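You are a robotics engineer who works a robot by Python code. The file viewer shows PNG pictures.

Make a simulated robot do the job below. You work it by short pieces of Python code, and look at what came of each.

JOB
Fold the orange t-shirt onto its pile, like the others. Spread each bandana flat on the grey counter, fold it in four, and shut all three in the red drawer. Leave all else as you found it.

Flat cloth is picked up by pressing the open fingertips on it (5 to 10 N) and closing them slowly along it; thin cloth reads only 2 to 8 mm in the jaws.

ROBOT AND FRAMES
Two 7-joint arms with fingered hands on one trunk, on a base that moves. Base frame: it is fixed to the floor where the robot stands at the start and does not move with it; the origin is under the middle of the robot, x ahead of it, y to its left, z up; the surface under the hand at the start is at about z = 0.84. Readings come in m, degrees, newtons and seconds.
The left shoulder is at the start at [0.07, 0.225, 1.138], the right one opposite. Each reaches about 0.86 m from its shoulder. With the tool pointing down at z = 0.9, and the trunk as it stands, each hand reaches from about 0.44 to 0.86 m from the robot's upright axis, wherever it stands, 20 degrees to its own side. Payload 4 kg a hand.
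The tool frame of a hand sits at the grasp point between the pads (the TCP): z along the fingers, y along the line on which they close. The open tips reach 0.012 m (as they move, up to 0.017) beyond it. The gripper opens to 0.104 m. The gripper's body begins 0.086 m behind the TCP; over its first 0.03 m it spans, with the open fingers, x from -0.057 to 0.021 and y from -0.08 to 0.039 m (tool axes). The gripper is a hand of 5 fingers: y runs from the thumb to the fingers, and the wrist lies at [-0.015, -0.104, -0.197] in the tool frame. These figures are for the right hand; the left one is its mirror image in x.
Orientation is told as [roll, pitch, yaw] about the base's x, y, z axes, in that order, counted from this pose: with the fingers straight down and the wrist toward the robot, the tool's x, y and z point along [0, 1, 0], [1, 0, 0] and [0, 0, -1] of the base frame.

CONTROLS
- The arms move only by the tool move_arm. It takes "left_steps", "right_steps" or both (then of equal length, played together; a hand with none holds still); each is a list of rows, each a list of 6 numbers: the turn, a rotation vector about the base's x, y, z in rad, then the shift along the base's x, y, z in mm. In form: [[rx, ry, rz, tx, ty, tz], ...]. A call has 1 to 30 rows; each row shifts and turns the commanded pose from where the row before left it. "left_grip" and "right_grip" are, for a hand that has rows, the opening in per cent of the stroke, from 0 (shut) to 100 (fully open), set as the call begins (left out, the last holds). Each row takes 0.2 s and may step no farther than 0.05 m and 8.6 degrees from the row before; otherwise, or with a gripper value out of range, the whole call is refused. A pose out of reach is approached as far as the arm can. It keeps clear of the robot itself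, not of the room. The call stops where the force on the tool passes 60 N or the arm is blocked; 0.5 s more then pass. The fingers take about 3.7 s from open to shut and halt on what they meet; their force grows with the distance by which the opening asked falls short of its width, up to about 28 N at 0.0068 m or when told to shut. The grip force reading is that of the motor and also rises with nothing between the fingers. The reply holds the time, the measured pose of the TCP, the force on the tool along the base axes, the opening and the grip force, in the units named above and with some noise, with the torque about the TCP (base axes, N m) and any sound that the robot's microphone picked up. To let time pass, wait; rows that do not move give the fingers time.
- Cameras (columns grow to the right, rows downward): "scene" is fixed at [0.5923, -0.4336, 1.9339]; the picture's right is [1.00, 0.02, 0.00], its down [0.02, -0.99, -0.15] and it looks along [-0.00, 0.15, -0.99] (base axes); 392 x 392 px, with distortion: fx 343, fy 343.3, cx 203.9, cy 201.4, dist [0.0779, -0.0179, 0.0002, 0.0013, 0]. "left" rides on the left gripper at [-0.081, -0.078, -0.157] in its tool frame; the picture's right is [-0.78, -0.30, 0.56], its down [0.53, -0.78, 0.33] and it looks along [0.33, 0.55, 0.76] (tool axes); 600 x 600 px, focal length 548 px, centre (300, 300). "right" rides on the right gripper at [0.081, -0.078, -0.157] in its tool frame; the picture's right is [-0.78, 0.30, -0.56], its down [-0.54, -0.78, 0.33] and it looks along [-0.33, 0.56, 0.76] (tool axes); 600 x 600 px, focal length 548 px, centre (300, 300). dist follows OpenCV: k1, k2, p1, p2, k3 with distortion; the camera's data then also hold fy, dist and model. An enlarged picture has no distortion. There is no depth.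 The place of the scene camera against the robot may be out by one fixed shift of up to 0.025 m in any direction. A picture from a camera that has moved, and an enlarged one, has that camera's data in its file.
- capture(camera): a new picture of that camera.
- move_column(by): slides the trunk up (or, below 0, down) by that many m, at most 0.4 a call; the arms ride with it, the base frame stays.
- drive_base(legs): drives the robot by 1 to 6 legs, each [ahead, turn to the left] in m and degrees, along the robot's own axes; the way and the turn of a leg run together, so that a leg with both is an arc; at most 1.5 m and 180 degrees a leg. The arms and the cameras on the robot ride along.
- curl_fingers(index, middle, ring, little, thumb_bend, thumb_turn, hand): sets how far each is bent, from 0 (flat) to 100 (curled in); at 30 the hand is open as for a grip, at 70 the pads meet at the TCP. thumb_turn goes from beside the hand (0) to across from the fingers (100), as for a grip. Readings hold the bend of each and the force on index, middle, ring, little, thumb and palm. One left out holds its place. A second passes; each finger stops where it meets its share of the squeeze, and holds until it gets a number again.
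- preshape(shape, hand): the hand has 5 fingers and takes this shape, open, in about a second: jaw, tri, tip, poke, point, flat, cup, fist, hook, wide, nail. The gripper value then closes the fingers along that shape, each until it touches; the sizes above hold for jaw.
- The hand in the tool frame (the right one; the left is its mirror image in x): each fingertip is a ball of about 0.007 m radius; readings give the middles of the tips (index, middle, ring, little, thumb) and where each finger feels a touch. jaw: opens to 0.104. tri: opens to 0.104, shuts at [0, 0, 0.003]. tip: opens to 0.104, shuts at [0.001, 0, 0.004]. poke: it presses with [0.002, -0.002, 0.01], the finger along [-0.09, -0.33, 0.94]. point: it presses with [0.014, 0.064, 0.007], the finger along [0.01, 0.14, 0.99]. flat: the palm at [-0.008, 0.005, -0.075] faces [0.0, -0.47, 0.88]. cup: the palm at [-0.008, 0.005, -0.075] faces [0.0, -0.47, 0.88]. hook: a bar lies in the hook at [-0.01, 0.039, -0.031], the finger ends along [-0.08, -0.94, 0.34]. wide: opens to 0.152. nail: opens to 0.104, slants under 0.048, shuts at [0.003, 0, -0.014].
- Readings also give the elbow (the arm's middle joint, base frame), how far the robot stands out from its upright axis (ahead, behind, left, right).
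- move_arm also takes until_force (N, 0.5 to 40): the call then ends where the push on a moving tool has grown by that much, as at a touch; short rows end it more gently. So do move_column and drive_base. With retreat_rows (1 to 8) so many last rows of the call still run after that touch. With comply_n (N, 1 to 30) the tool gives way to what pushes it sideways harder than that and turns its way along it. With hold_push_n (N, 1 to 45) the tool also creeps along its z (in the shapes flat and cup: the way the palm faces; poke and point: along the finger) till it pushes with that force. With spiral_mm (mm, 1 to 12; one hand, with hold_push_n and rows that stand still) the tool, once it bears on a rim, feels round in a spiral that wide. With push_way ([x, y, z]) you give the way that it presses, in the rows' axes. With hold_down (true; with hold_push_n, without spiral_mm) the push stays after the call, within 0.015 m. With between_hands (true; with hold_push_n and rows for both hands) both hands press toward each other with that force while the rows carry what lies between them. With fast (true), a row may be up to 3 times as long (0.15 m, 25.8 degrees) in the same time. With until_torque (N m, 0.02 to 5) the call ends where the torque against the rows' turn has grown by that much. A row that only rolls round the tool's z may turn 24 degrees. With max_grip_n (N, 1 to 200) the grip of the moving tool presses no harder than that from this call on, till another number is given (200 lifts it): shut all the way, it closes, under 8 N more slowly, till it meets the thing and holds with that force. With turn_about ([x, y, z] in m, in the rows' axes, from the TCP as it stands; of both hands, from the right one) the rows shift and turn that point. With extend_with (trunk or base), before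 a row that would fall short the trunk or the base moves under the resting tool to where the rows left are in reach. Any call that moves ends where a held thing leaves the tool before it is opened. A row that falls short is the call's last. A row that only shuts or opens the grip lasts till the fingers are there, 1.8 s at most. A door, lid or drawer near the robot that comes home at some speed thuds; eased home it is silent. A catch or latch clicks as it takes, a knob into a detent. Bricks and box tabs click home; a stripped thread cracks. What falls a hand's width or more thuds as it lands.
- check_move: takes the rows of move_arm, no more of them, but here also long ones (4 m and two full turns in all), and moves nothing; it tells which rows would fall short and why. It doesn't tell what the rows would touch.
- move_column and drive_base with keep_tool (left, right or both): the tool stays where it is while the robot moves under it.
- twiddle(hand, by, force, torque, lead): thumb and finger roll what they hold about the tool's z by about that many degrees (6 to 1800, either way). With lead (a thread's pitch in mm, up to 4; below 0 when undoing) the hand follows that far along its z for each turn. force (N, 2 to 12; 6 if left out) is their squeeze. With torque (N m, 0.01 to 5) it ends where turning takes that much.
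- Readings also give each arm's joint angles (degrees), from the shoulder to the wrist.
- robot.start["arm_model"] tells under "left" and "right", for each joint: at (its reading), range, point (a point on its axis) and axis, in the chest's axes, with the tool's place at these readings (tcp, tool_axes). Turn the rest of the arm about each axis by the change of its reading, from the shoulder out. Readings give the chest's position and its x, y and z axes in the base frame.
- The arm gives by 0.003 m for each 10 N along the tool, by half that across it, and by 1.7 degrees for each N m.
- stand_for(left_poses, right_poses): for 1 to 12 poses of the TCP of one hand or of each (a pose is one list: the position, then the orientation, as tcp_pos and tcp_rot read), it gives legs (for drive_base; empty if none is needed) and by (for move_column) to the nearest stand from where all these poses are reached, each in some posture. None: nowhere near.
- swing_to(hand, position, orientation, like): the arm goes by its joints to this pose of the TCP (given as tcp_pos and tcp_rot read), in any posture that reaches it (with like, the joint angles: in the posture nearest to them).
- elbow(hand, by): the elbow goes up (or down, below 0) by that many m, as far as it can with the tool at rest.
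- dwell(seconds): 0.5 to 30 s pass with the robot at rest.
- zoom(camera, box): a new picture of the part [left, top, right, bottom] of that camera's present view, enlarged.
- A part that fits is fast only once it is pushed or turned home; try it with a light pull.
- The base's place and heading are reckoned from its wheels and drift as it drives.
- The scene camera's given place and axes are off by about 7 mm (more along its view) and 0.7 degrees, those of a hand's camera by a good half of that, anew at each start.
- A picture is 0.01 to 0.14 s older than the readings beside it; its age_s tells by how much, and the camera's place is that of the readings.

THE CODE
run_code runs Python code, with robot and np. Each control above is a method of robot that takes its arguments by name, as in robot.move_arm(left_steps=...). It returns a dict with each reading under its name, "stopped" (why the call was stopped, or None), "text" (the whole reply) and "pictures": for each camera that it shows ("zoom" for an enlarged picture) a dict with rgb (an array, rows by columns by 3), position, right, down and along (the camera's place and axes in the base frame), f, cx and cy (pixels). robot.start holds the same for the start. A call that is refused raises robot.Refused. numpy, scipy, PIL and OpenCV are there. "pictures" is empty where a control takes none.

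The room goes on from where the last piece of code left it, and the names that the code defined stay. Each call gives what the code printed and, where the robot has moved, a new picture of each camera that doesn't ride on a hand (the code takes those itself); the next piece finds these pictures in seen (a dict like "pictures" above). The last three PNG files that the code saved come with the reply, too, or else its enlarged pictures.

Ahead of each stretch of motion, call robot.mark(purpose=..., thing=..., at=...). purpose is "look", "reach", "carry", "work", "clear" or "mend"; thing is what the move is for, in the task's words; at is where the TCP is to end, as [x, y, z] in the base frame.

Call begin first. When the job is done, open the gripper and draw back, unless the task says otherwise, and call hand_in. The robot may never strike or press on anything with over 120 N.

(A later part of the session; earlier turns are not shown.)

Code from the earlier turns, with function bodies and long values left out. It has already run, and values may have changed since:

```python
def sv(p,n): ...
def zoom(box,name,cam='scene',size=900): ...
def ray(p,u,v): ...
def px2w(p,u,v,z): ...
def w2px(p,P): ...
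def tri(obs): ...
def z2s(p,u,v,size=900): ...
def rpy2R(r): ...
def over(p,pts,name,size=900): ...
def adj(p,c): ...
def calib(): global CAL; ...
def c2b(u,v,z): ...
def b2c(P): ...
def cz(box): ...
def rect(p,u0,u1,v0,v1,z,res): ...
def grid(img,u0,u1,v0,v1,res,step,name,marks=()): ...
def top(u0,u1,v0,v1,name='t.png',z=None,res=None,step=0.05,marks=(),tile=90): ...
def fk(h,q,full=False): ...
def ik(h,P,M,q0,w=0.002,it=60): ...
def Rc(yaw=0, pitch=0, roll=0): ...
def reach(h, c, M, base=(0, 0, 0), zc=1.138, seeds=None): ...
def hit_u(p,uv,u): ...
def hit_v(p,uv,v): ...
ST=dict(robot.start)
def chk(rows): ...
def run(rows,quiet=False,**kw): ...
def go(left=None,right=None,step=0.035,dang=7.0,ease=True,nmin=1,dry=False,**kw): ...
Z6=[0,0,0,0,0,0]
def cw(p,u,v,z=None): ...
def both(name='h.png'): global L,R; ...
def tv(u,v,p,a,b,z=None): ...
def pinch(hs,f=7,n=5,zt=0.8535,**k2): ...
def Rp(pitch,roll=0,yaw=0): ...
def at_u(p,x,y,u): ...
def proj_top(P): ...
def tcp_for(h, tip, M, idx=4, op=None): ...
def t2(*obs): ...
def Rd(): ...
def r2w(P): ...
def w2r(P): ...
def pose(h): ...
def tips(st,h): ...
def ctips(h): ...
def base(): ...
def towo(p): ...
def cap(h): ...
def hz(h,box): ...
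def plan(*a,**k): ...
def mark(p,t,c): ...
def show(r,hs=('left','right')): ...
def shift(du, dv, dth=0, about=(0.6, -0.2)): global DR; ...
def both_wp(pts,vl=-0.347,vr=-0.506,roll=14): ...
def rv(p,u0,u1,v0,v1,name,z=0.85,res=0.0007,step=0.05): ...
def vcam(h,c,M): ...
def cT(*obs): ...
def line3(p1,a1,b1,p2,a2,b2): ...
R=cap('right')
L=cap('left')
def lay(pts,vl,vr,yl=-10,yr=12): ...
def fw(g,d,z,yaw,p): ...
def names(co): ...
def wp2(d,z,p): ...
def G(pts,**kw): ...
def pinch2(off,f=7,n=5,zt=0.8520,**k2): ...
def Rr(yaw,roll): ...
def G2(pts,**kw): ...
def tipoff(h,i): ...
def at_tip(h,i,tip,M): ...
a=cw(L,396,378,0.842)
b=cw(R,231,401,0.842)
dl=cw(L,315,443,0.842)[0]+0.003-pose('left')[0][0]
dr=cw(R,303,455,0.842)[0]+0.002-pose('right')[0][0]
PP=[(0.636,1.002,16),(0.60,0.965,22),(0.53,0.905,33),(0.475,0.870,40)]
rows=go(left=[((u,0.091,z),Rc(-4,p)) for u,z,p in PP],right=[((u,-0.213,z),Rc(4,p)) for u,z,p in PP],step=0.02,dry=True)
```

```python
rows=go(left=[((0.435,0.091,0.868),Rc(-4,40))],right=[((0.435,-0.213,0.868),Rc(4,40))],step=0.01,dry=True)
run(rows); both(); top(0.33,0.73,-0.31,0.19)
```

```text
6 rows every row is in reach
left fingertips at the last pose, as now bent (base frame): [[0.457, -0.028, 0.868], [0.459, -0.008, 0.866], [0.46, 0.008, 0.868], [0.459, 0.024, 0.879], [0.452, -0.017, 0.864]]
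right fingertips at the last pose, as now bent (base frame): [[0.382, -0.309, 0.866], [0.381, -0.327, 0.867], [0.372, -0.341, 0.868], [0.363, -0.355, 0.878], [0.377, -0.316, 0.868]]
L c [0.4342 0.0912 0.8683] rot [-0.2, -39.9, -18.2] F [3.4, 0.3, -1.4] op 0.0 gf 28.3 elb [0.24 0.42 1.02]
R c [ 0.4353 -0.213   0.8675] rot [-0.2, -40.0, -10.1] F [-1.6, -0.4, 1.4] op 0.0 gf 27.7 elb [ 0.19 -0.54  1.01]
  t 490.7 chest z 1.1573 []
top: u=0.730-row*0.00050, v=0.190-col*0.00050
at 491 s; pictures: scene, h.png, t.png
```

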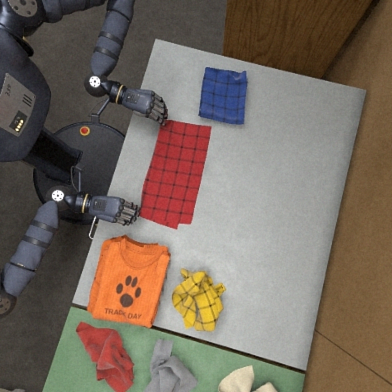

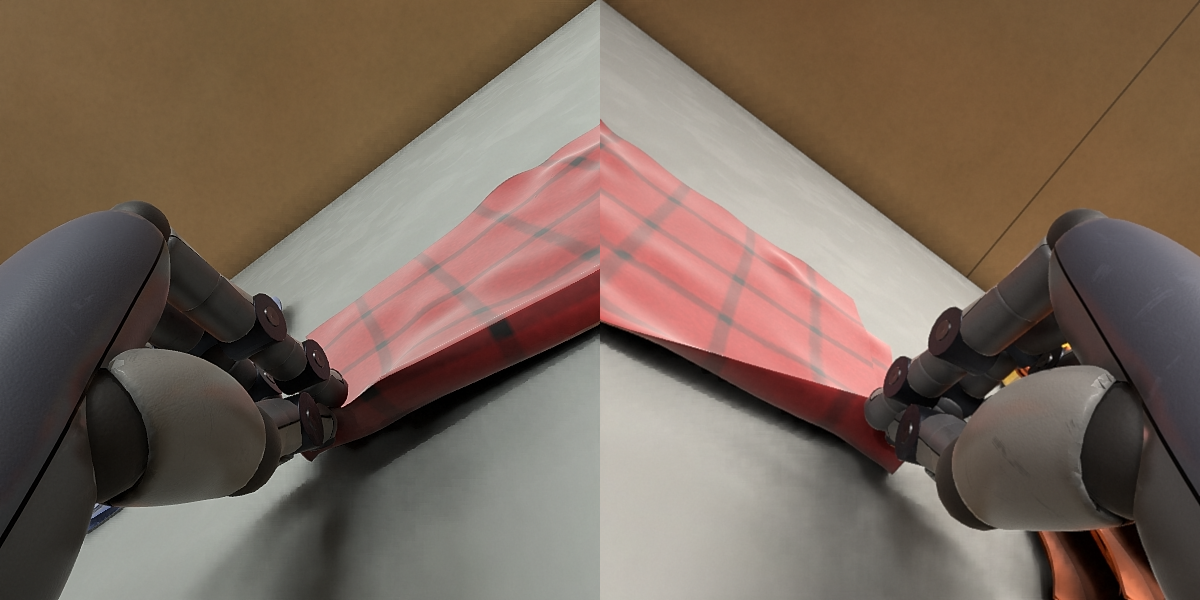

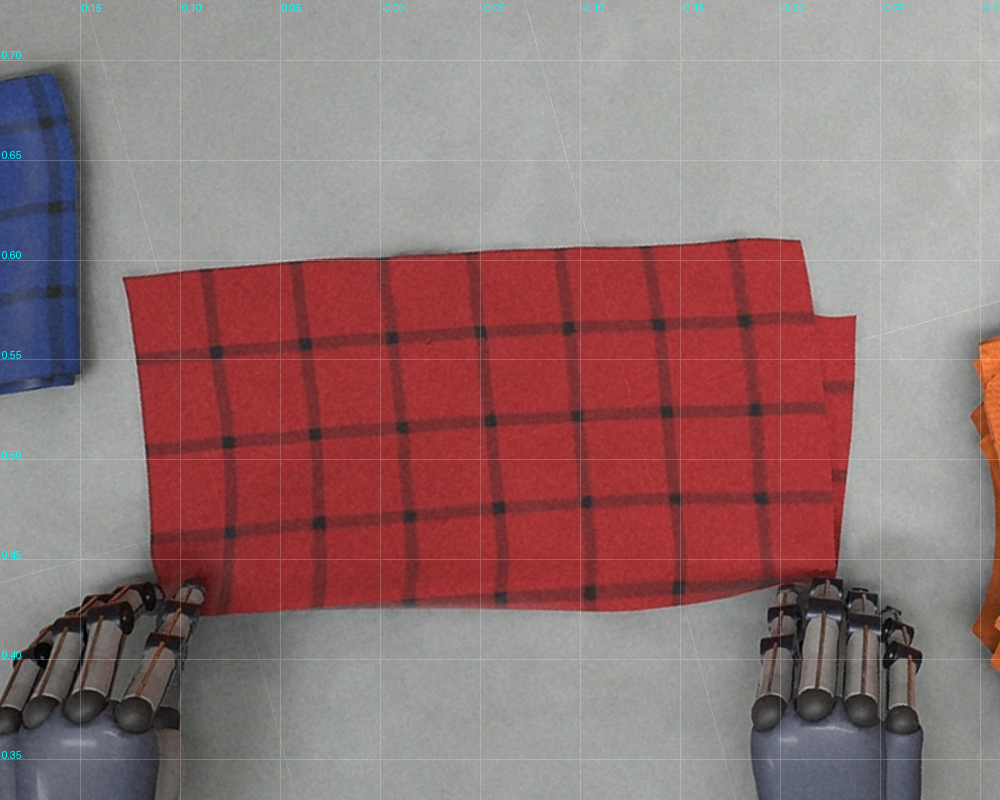

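```python
mark('clear','red bandana',(0.44,-0.22,0.93))
go(left=[((0.431,0.091,0.873),Rc(-4,38))],right=[((0.431,-0.213,0.873),Rc(4,38))],nmin=4,ease=False,left_grip=26,right_grip=26,quiet=True)
go(left=[((0.42,0.095,0.895),Rc(-6,26)),((0.44,0.10,0.935),Rc(-20,8))],right=[((0.42,-0.213,0.895),Rc(4,26)),((0.44,-0.215,0.935),Rc(8,8))],step=0.025)
both(); top(0.33,0.73,-0.31,0.19)
```

```text
L c [0.4277 0.0923 0.8771] rot [0.1, -35.3, -18.9] F [1.8, 0.9, -1.8] op 0.0276 gf 0.1 elb [0.25 0.43 1.03]
R c [ 0.4234 -0.2134  0.8844] rot [0.1, -32.0, -10.3] F [-1.7, 0.1, 0.5] op 0.0242 gf 0.2 elb [ 0.19 -0.55  1.02]
  t 492.7 chest z 1.1568 ['left hand out of reach, approached as far as the arm can: row 2 (row 2: joint 4 at its end (1 is at the shoulder); short by 0.008 m and 3.0 degrees)']
top: u=0.730-row*0.00050, v=0.190-col*0.00050
at 493 s; pictures: scene, h.png, t.png
```

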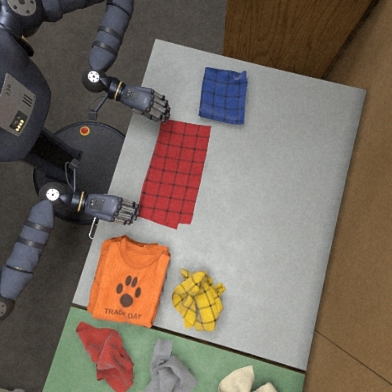

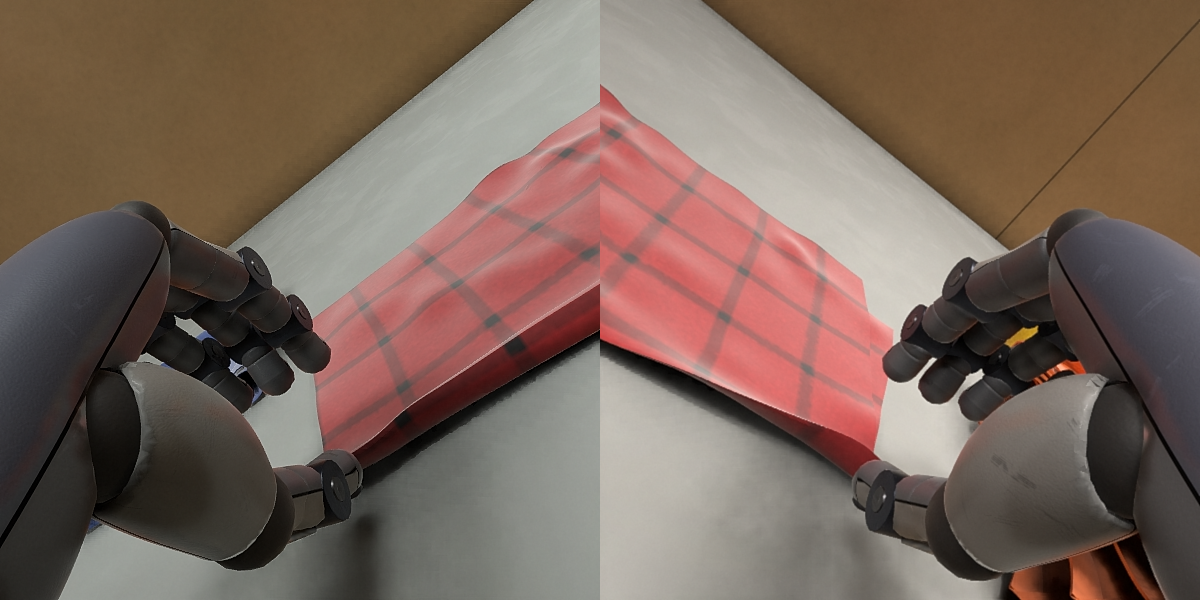

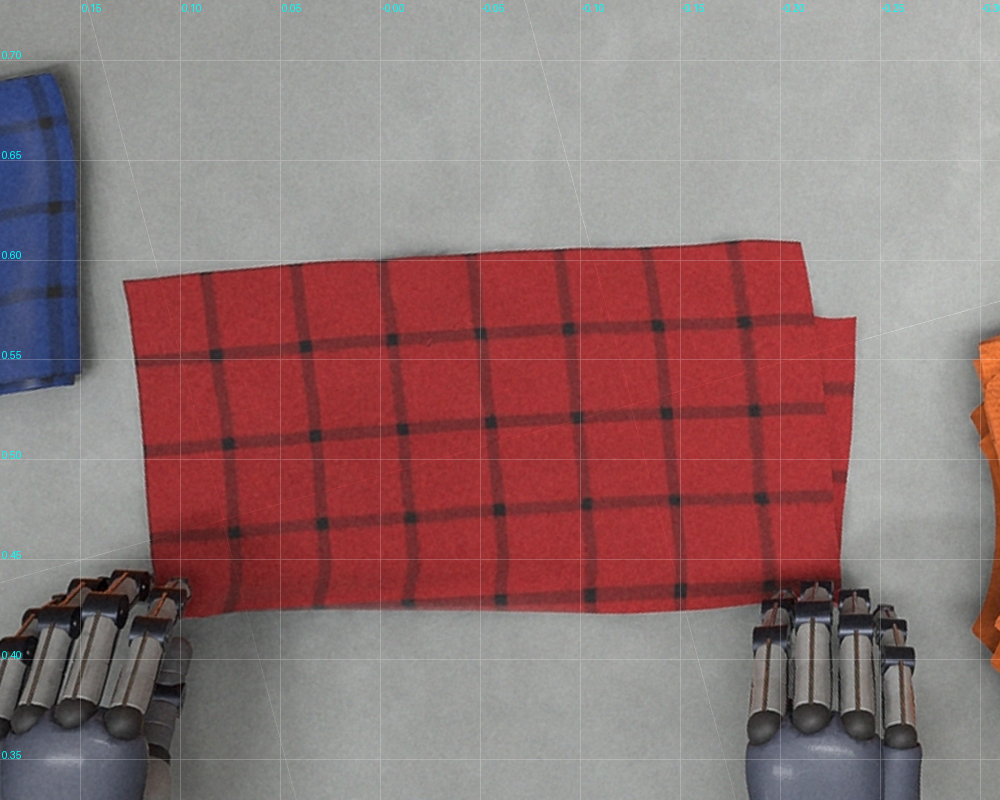

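```python
def idx_tcp(tip,M,op): return tuple(np.array(tip)-b2c(M@np.array([0.006,0.0075+0.052*op/100,0.004])))
M0=Rc(-18,0); c0=idx_tcp((0.556,-0.2295,0.861),M0,51); print(c0)
mark('mend','red bandana',c0)
rows=go(left=[((0.455,0.092,0.90),Rc(-10,28)),((0.51,0.09,0.94),Rc(-35,10)),((0.54,0.08,0.95),Rc(-55,3))],
        right=[((0.445,-0.213,0.91),Rc(0,20)),((c0[0]-0.006,c0[1],0.90),Rc(-15,3)),(c0,M0)],step=0.022,dry=True)
run(rows,right_grip=51,left_grip=38); both(); print(ctips('right'))
```

```text
(np.float64(0.5217909553493892), np.float64(-0.22469358094913522), np.float64(0.865))
12 rows left hand would fall short: row 2 (row 2: joint 4 at its end (1 is at the shoulder); short by 0.014 m and 3.0 degrees; another posture of the arm reaches the last pose; with extend_with the robot looks for a place from which the rows are in reach)
left fingertips at the last pose, as now bent (base frame): [[0.553, -0.079, 0.948], [0.569, -0.073, 0.948], [0.584, -0.066, 0.952], [0.598, -0.063, 0.965], [0.543, -0.036, 0.947]]
right fingertips at the last pose, as now bent (base frame): [[0.479, -0.352, 0.86], [0.47, -0.367, 0.861], [0.461, -0.381, 0.865], [0.455, -0.394, 0.877], [0.439, -0.334, 0.861]]
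L c [0.4342 0.092  0.88  ] rot [0.2, -34.2, -19.5] F [1.1, -0.1, -1.6] op 0.0389 gf 0.1 elb [0.25 0.43 1.04]
R c [ 0.4339 -0.2122  0.9029] rot [0.0, -25.1, -12.5] F [-1.1, 0.2, 0.3] op 0.0521 gf 0.1 elb [ 0.22 -0.54  1.04]
  t 493.6 chest z 1.1575 ['left hand out of reach, approached as far as the arm can: row 2 (row 2: joint 4 at its end (1 is at the shoulder); short by 0.014 m and 3.0 degrees)']
[[ 0.4667 -0.2052  0.9128]
 [ 0.4669 -0.2221  0.9136]
 [ 0.466  -0.2393  0.917 ]
 [ 0.462  -0.2534  0.9285]
 [ 0.4044 -0.2133  0.8856]]
at 494 s; pictures: scene, h.png
```

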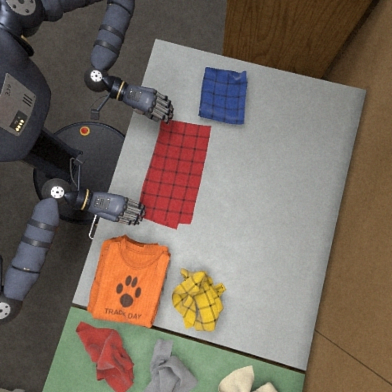

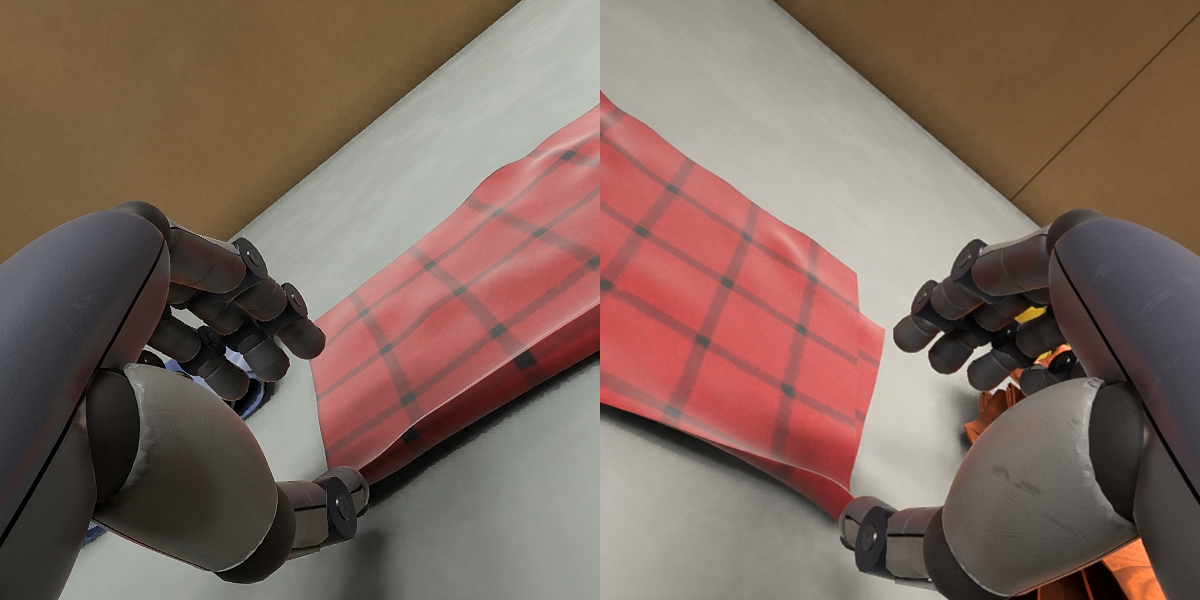

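```python
def mv(left=None,right=None,step=0.035,dang=7.0,ease=True,nmin=1,**kw):
    w={}
    if left: w['left']=left
    if right: w['right']=right
    rows=plan(w,step,dang,ease,nmin); t=chk(rows)
    if 'every row is in reach' not in t: raise RuntimeError('NOT RUN: '+t.split('\n')[0])
    return run(rows,**kw)
show(robot.move_column(by=0.035))
mv(left=[((0.475,0.09,0.925),Rc(-15,24)),((0.52,0.085,0.945),Rc(-38,10)),((0.54,0.08,0.95),Rc(-55,3))],
   right=[((0.48,-0.217,0.925),Rc(-8,12)),((c0[0]-0.004,c0[1],0.895),Rc(-16,2)),(c0,M0)],step=0.022)
both(); print(ctips('right'))
```

```text
L c [0.4343 0.0917 0.9144] rot [0.2, -34.1, -19.6] F [1.0, 0.3, -1.3] op 0.0389 gf 0.1 elb [0.25 0.43 1.07]
R c [ 0.4345 -0.2123  0.937 ] rot [0.0, -25.2, -12.5] F [-2.1, -0.1, -3.3] op 0.0523 gf 0.1 elb [ 0.22 -0.54  1.08]
  t 494.6 chest z 1.1921 []
L c [0.5399 0.0795 0.9511] rot [-0.2, -2.9, -69.7] F [0.7, 0.3, 0.2] op 0.0389 gf 0.1 elb [0.3  0.42 1.2 ]
R c [ 0.5219 -0.2253  0.8654] rot [0.0, -0.1, -32.4] F [-1.2, -0.3, 0.4] op 0.0526 gf 0.0 elb [ 0.28 -0.49  1.06]
  t 497.2 chest z 1.1933 []
[[ 0.5562 -0.2303  0.8605]
 [ 0.5509 -0.2464  0.8613]
 [ 0.5457 -0.2627  0.865 ]
 [ 0.5422 -0.2762  0.8773]
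 [ 0.4898 -0.2156  0.8626]]
at 497 s; pictures: scene, h.png
```

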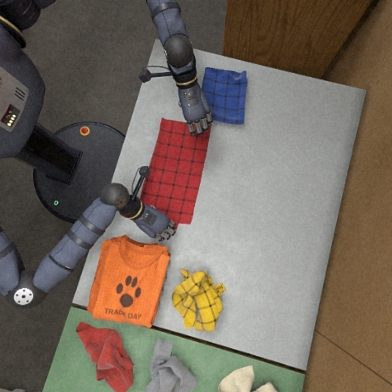

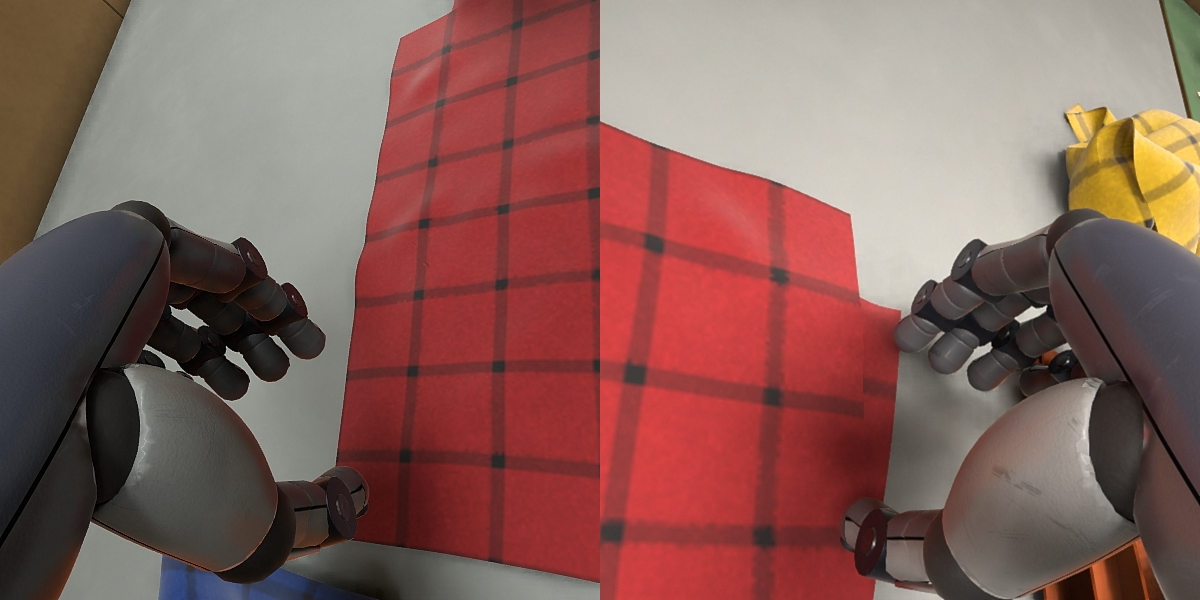

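```python
print(cw(R,300,309,0.841),cw(R,260,298,0.842),cw(R,262,416,0.843),cw(R,296,395,0.841))
e=cw(R,300,309,0.841)[1]; t_=cw(R,260,298,0.842)[1]; vi=(e+t_)/2-0.001; print(vi)
M0=Rc(-18,1.6); c0=idx_tcp((0.557,vi,0.8497),M0,51)
mv(right=[(c0,M0)],step=0.006,quiet=True)
show(robot.move_arm(right_steps=[Z6]*4,hold_push_n=7,push_way=[0,0,-1]),['right']); print(ctips('right'),ST['right_finger forces'])
both()
```

```text
[ 0.5752 -0.2377  0.841 ] [ 0.574  -0.2174  0.842 ] [ 0.5259 -0.2215  0.843 ] [ 0.5373 -0.2375  0.841 ]
-0.22855
R c [ 0.5225 -0.2232  0.8534] rot [0.1, -1.2, -32.2] F [1.2, -2.3, 6.6] op 0.0533 gf 0.1 elb [ 0.28 -0.48  1.06]
  t 499.4 chest z 1.1934 []
[[ 0.5569 -0.2281  0.8491]
 [ 0.5517 -0.2442  0.8499]
 [ 0.5464 -0.2605  0.8536]
 [ 0.5427 -0.274   0.8659]
 [ 0.4896 -0.2143  0.8501]] [0.0, 0.0, 0.0, 0.0, 0.0, 0.0]
at 499 s; pictures: scene, h.png
```

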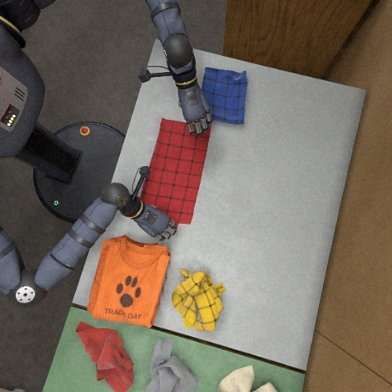

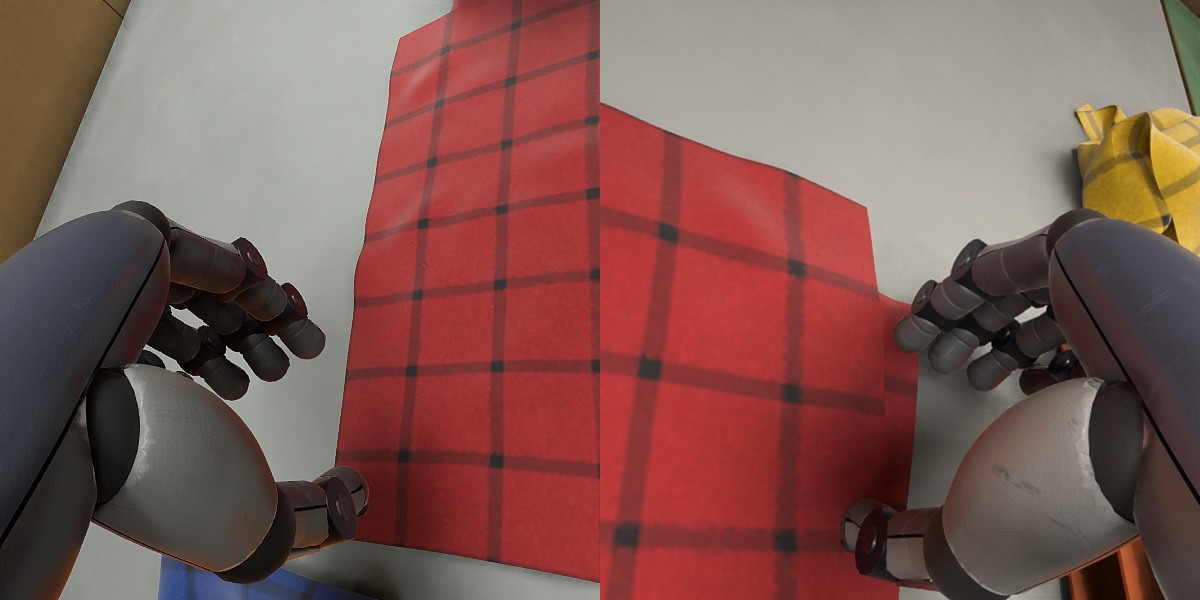

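```python
show(robot.move_arm(right_steps=[[0,0,float(np.radians(10/7)),0,0,0]]*7,right_grip=86,hold_push_n=6,push_way=[0,0,-1]),['right']); print(ctips('right'))
both(); top(0.33,0.73,-0.31,0.19)
```

```text
R c [ 0.522  -0.2216  0.8518] rot [0.4, -1.0, -22.1] F [-0.6, -0.8, 6.8] op 0.0878 gf 0.0 elb [ 0.27 -0.5   1.06]
  t 501.2 chest z 1.1934 []
[[ 0.5737 -0.2222  0.8486]
 [ 0.5713 -0.2387  0.8486]
 [ 0.5705 -0.2569  0.8516]
 [ 0.5644 -0.2698  0.8677]
 [ 0.469  -0.214   0.8476]]
top: u=0.730-row*0.00050, v=0.190-col*0.00050
at 501 s; pictures: scene, h.png, t.png
```

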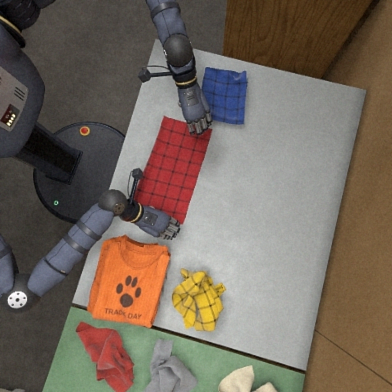

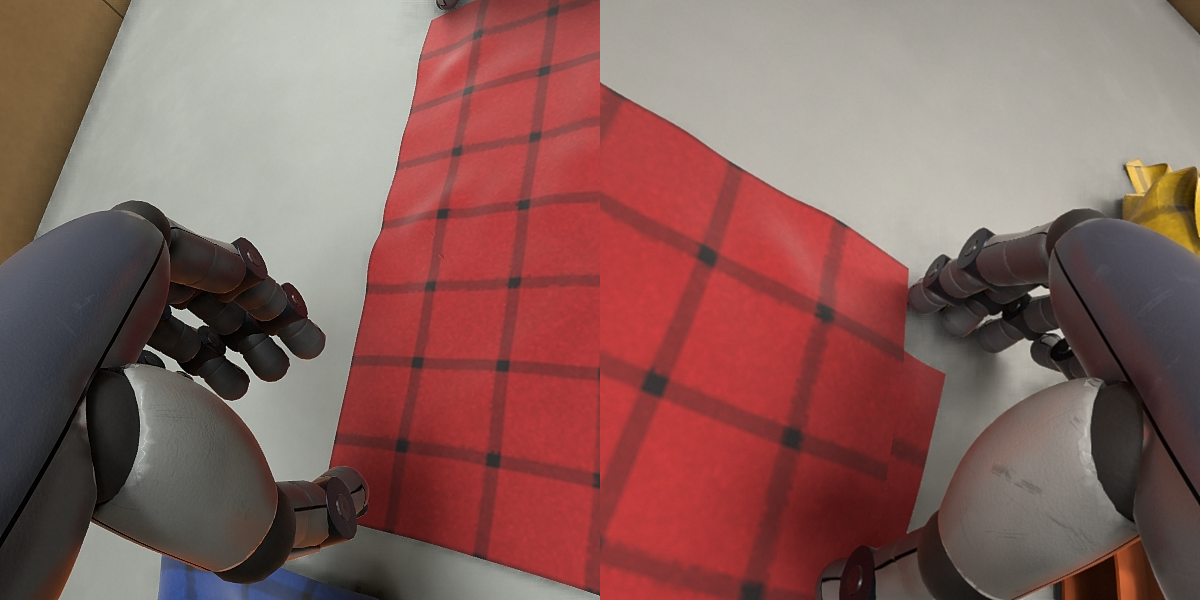

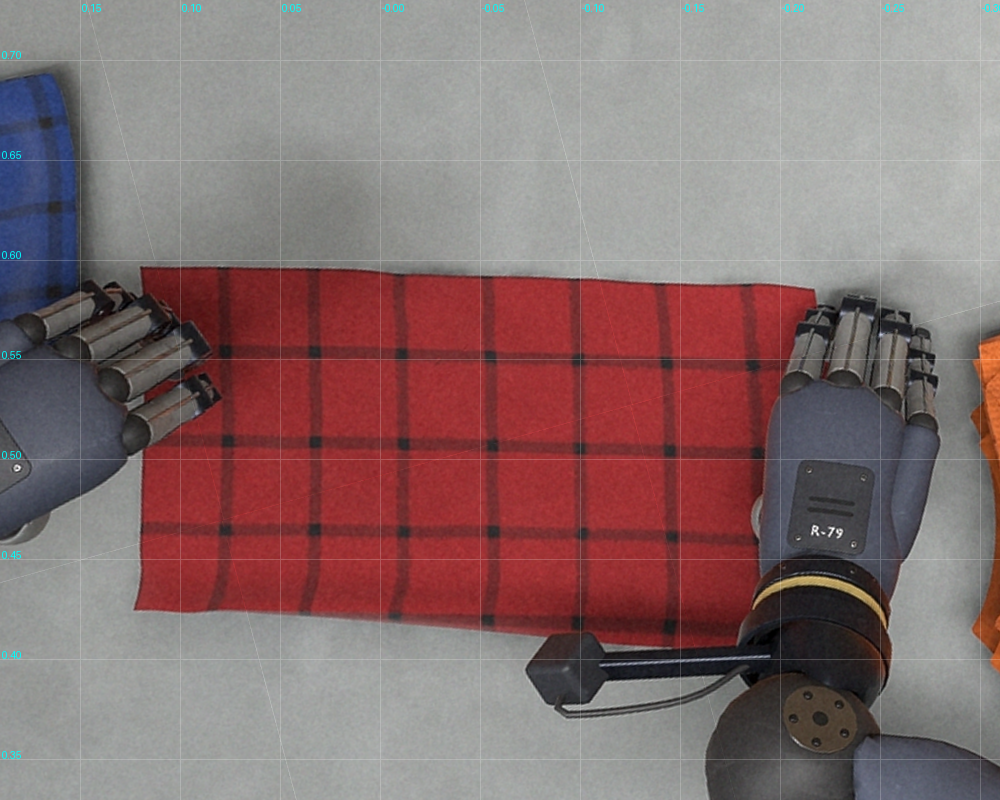

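```python
print('BR',cw(R,345,375,0.841),'TR',cw(R,308,268,0.842),'cross',cw(R,303,352,0.842),'line',cw(R,323,460,0.841),'top edge',cw(R,285,473,0.843),cw(R,240,222,0.842))
```

```text
BR [ 0.5499 -0.2436  0.841 ] TR [ 0.5877 -0.2166  0.842 ] cross [ 0.5506 -0.222   0.842 ] line [ 0.5142 -0.2395  0.841 ] top edge [ 0.5045 -0.2237  0.843 ] [ 0.5914 -0.1826  0.842 ]
at 501 s; pictures: none, as the robot has not moved
```

```python
M0=Rc(21,0.8,-4); c0=idx_tcp((0.577,-0.2055,0.8615),M0,52)
c,M=pose('right')
mv(right=[((c[0],c[1],0.872),M)],step=0.01,ease=False,quiet=True)
mv(right=[(((c[0]+c0[0])/2,(c[1]+c0[1])/2,0.88),Rc(8,1,-2)),(c0,M0)],step=0.008,dang=5,right_grip=52)
print(ctips('right')); both(); print('BR/TR check'); 
```

```text
R c [ 0.547  -0.2226  0.8657] rot [-4.1, -0.8, 6.9] F [0.2, -0.4, -1.1] op 0.0533 gf 0.0 elb [ 0.27 -0.51  1.09]
  t 504.2 chest z 1.1927 []
[[ 0.5767 -0.2058  0.862 ]
 [ 0.5829 -0.2206  0.8629]
 [ 0.5899 -0.2361  0.8672]
 [ 0.5964 -0.2481  0.8813]
 [ 0.5147 -0.2362  0.8625]]
BR/TR check
at 504 s; pictures: scene, h.png
```

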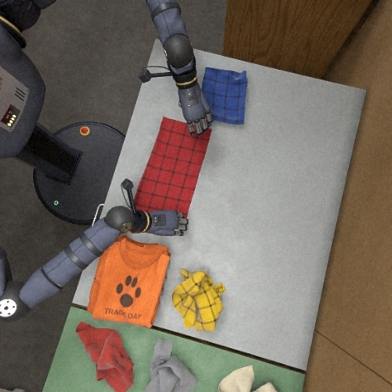

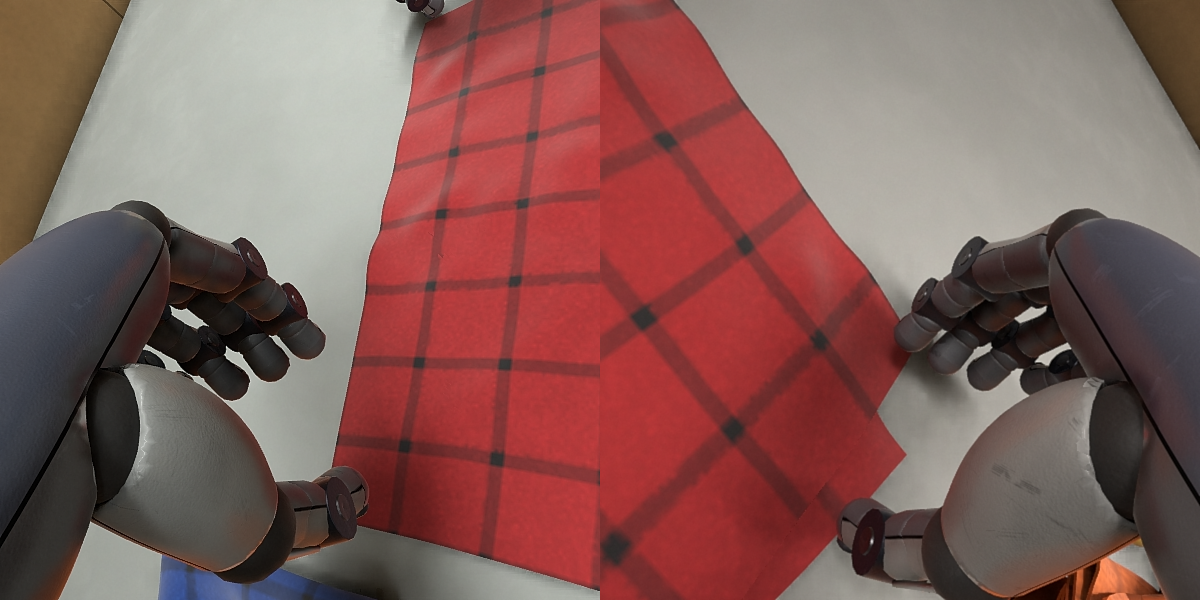

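```python
print(cw(R,306,455,0.841),cw(R,277,415,0.842),cw(R,270,497,0.841))
show(robot.move_arm(right_steps=[[0,0,0,0,0,-5],[0,0,0,0,0,-7.5]]+[Z6]*4,hold_push_n=7,push_way=[0,0,-1]),['right']); print(ctips('right'),ST['right_wrist_torque'])
show(robot.move_arm(right_steps=[Z6]*7,right_grip=16,hold_push_n=7,push_way=[0,0,-1]),['right']); print(ctips('right'))
both(); top(0.33,0.73,-0.31,0.19)
```

```text
[ 0.5548 -0.244   0.841 ] [ 0.5548 -0.2237  0.842 ] [ 0.5317 -0.2425  0.841 ]
R c [ 0.5464 -0.2224  0.8524] rot [-4.1, -0.6, 6.8] F [1.0, -0.3, 6.6] op 0.0538 gf 0.1 elb [ 0.27 -0.51  1.09]
  t 505.9 chest z 1.1927 []
[[ 0.576  -0.2056  0.8486]
 [ 0.5822 -0.2204  0.8494]
 [ 0.5892 -0.2359  0.8538]
 [ 0.5957 -0.2479  0.8679]
 [ 0.514  -0.2359  0.8493]] [0.14, 0.43, 0.02]
R c [ 0.5482 -0.2222  0.8521] rot [-4.1, -1.4, 6.8] F [0.7, -1.1, 8.4] op 0.0041 gf 1.4 elb [ 0.26 -0.51  1.08]
  t 508.2 chest z 1.1927 ['right_touch: [[0.0097, 0.0062, 0.0124], -, -, -, [0.0042, -0.014, 0.0125]]']
[[ 0.5513 -0.216   0.8484]
 [ 0.5575 -0.2303  0.8492]
 [ 0.5588 -0.2479  0.853 ]
 [ 0.5656 -0.2605  0.8663]
 [ 0.5374 -0.2267  0.8501]]
top: u=0.730-row*0.00050, v=0.190-col*0.00050
at 508 s; pictures: scene, h.png, t.png
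```

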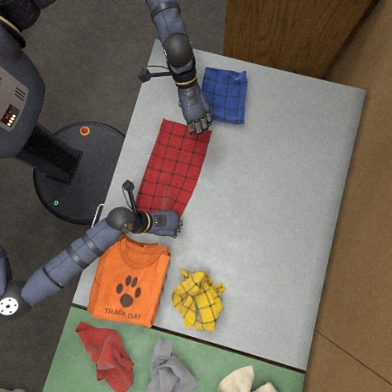

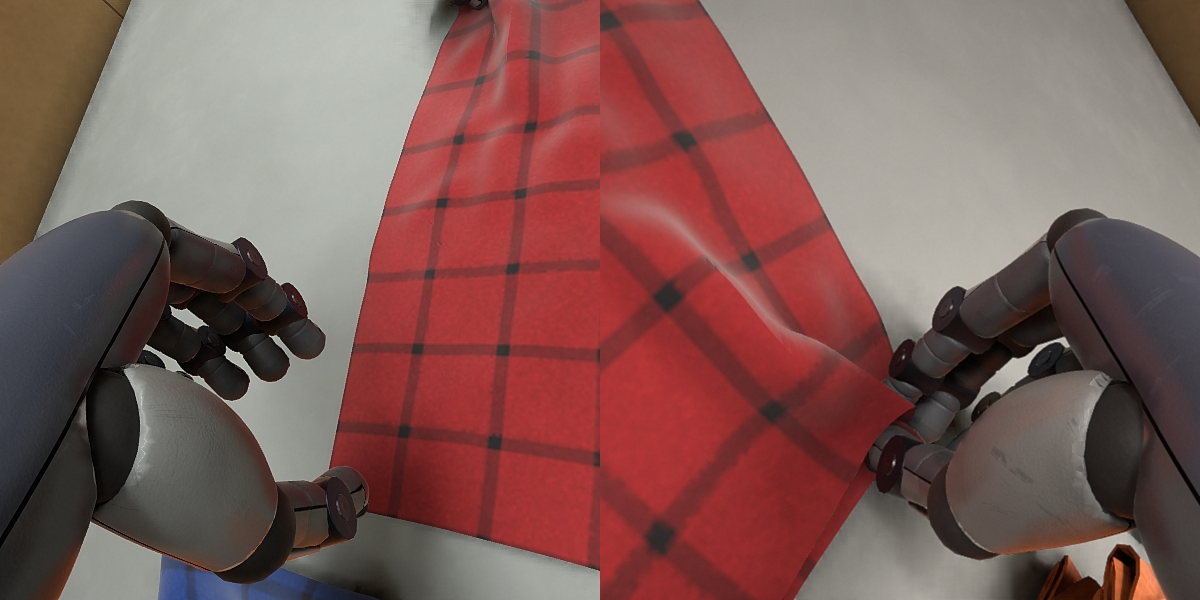

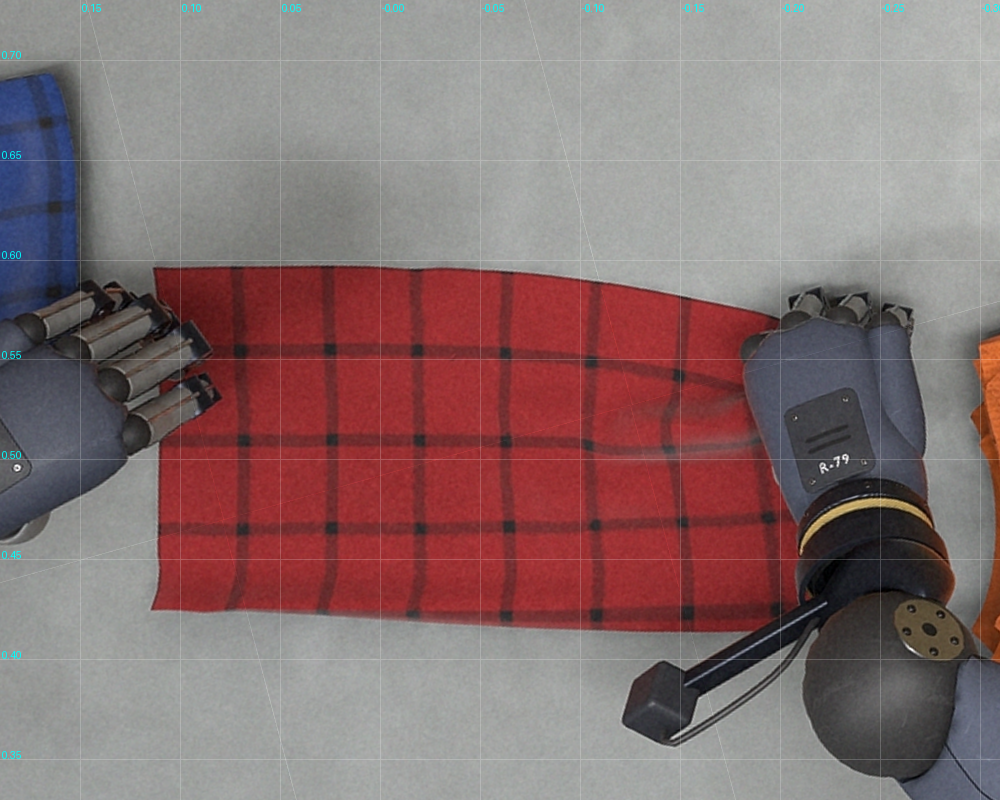

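```python
c,M=pose('right')
mark('reach','red bandana',(0.435,-0.055,0.853))
mv(right=[((c[0],c[1],0.875),M)],step=0.01,ease=False,quiet=True)
mv(right=[((0.535,-0.205,0.915),Rc(32,2,-2)),((0.47,-0.125,0.935),Rc(58,2)),((0.44,-0.085,0.93),Rc(72,0))],
   left=[((0.545,0.07,0.95),Rc(-58,3)),((0.555,0.03,0.945),Rc(-66,2)),((0.565,-0.01,0.935),Rc(-74,0))],step=0.03,right_grip=38)
both(); top(0.33,0.73,-0.31,0.19)
```

```text
L c [ 0.5646 -0.0106  0.9354] rot [0.2, 0.1, -88.0] F [1.4, 0.0, -1.0] op 0.0389 gf 0.0 elb [0.37 0.34 1.19]
R c [ 0.4404 -0.0851  0.93  ] rot [-0.1, 0.1, 57.6] F [-0.2, 0.1, 0.1] op 0.0396 gf 0.1 elb [ 0.31 -0.48  1.12]
  t 512.0 chest z 1.1927 []
top: u=0.730-row*0.00050, v=0.190-col*0.00050
at 512 s; pictures: scene, h.png, t.png
```

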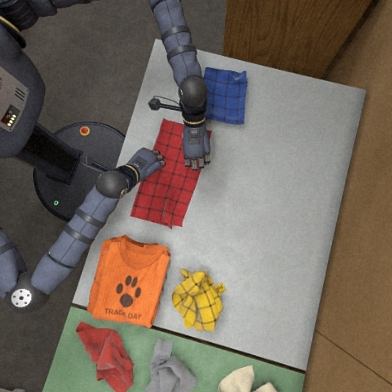

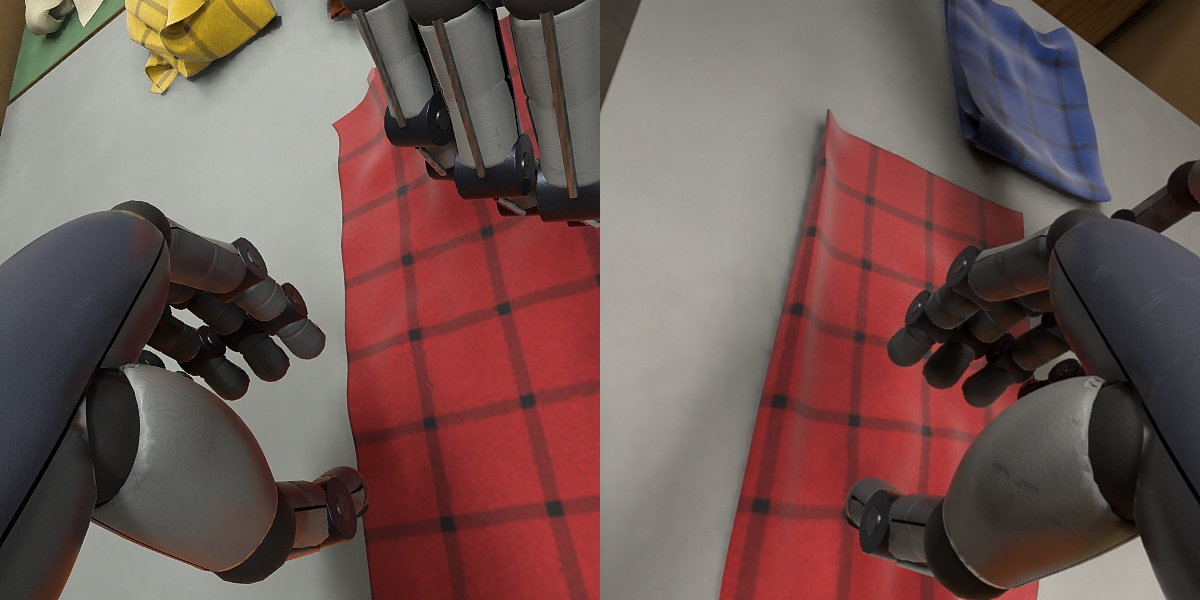

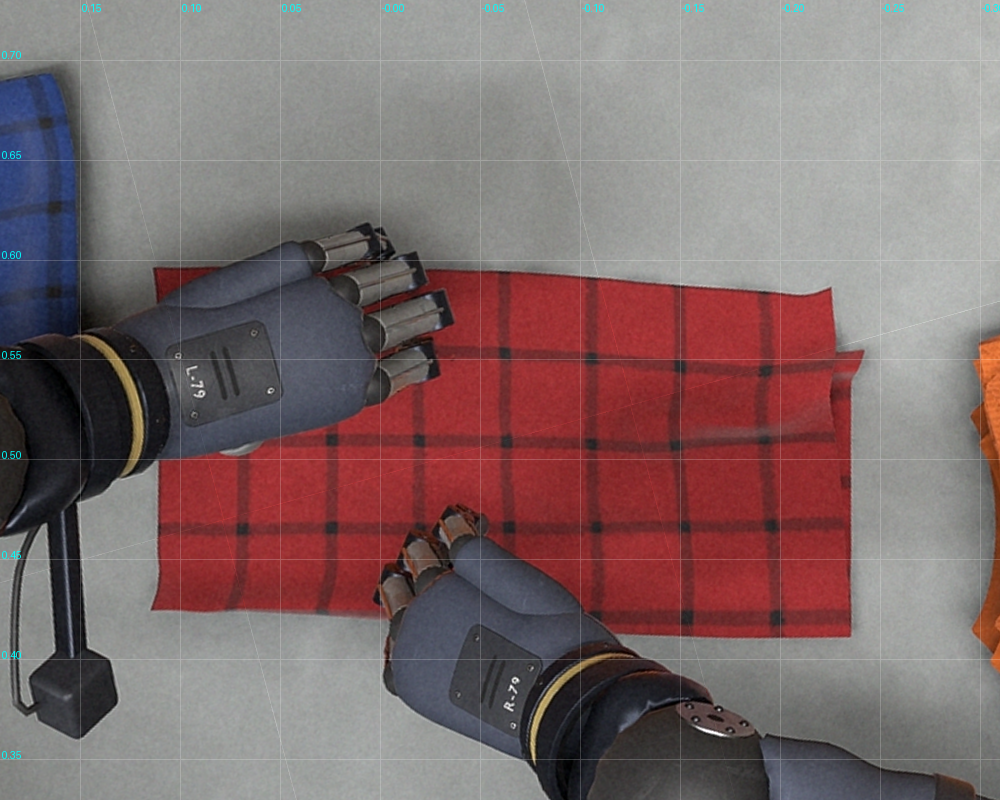

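```python
mv(left=[((0.563,-0.06,0.895),Rc(-82,0)),((0.562,-0.070,0.865),Rc(-84,0))],right=[((0.437,-0.075,0.895),Rc(82,0)),((0.437,-0.072,0.865),Rc(84,0))],step=0.02,left_grip=40,right_grip=40)
both(); print(ctips('left'),ctips('right'))
```

```text
L c [ 0.5621 -0.0696  0.8644] rot [-0.2, 0.0, -98.3] F [0.4, 1.6, 0.2] op 0.0408 gf 0.0 elb [0.39 0.28 1.14]
R c [ 0.4371 -0.072   0.8643] rot [0.3, -0.1, 69.6] F [0.1, -0.7, -0.4] op 0.0413 gf 0.0 elb [ 0.31 -0.46  1.08]
  t 513.9 chest z 1.1926 []
[[ 0.5588 -0.0984  0.8603]
 [ 0.5756 -0.0959  0.8602]
 [ 0.5922 -0.0949  0.8648]
 [ 0.6067 -0.0958  0.8777]
 [ 0.5587 -0.0421  0.8615]] [[ 0.4336 -0.0442  0.8604]
 [ 0.4508 -0.0454  0.86  ]
 [ 0.4679 -0.0473  0.8633]
 [ 0.4835 -0.0463  0.8758]
 [ 0.4335 -0.1007  0.8618]]
at 514 s; pictures: scene, h.png
```

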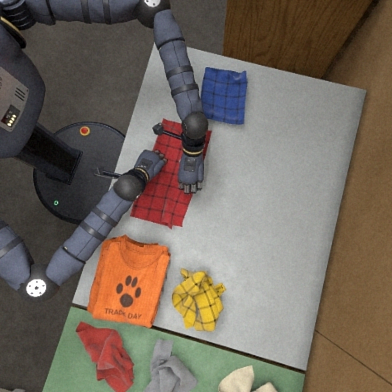

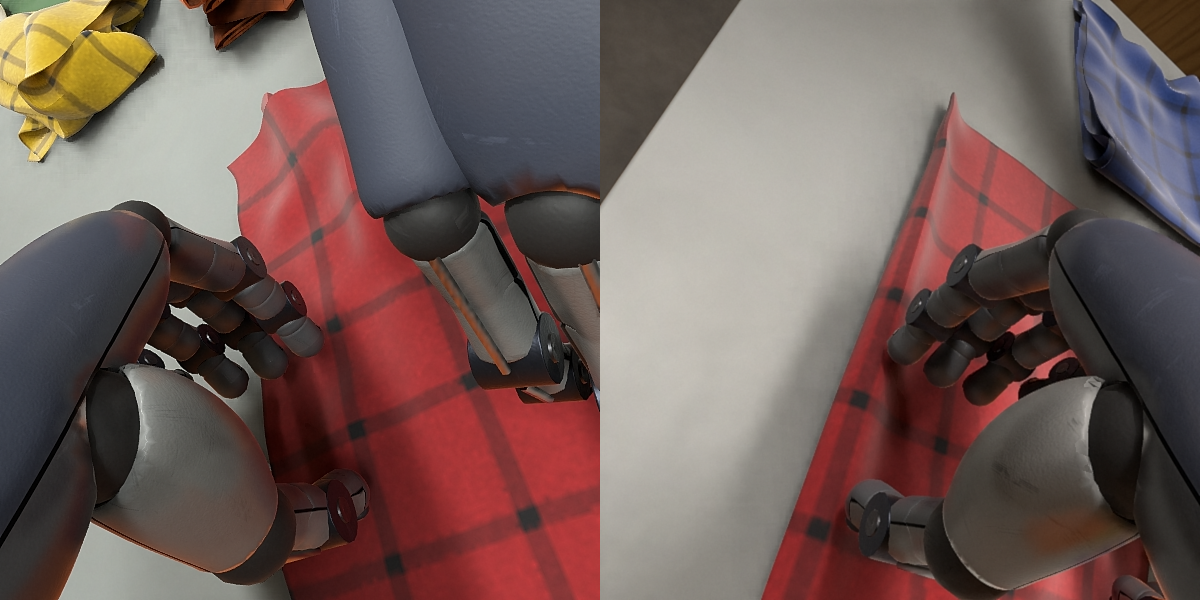

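```python
print(cw(L,358,429,0.843),cw(R,341,445,0.846))
pinch2({'left':(0,0),'right':(0.002,0)},f=8)
mark('work','red bandana',(0.355,0.31,0.875))
mv(left=[((0.563,-0.07,0.93),Rc(-84,0)),((0.565,-0.066,1.045),Rc(-84,0))],right=[((0.44,-0.072,0.93),Rc(84,0)),((0.442,-0.068,1.045),Rc(84,0))],step=0.025)
robot.dwell(seconds=0.5)
both(); top(0.33,0.73,-0.31,0.19)
```

```text
[ 0.5566 -0.0652  0.843 ] [ 0.4682 -0.0691  0.846 ]
L c [ 0.5619 -0.0699  0.8527] rot [0.4, -0.5, -98.6] F [1.0, 1.5, 8.6] op 0.0408 gf 0.0 elb [0.39 0.28 1.13]
R c [ 0.4389 -0.0716  0.8529] rot [-0.1, -0.1, 69.6] F [0.2, 0.5, 9.0] op 0.0389 gf 0.2 elb [ 0.31 -0.46  1.08]
  t 515.4 chest z 1.1926 []
L c [ 0.5616 -0.0704  0.8531] rot [0.3, -0.2, -98.6] F [-0.6, 1.1, 7.9] op 0.0 gf 28.0 elb [0.39 0.28 1.13]
R c [ 0.4394 -0.0717  0.8525] rot [-0.2, -0.3, 69.5] F [1.2, -1.6, 7.9] op 0.0 gf 28.4 elb [ 0.31 -0.46  1.08]
  t 518.4 chest z 1.1927 []
L c [ 0.5648 -0.0649  1.0406] rot [-0.2, 0.2, -98.2] F [0.5, 0.8, -2.3] op 0.0 gf 28.0 elb [0.39 0.29 1.22]
R c [ 0.4421 -0.0691  1.0386] rot [0.1, 0.3, 70.1] F [0.9, -0.6, 0.1] op 0.0 gf 28.1 elb [ 0.33 -0.45  1.17]
  t 520.7 chest z 1.1919 []
top: u=0.730-row*0.00050, v=0.190-col*0.00050
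at 522 s; pictures: scene, h.png, t.png
```

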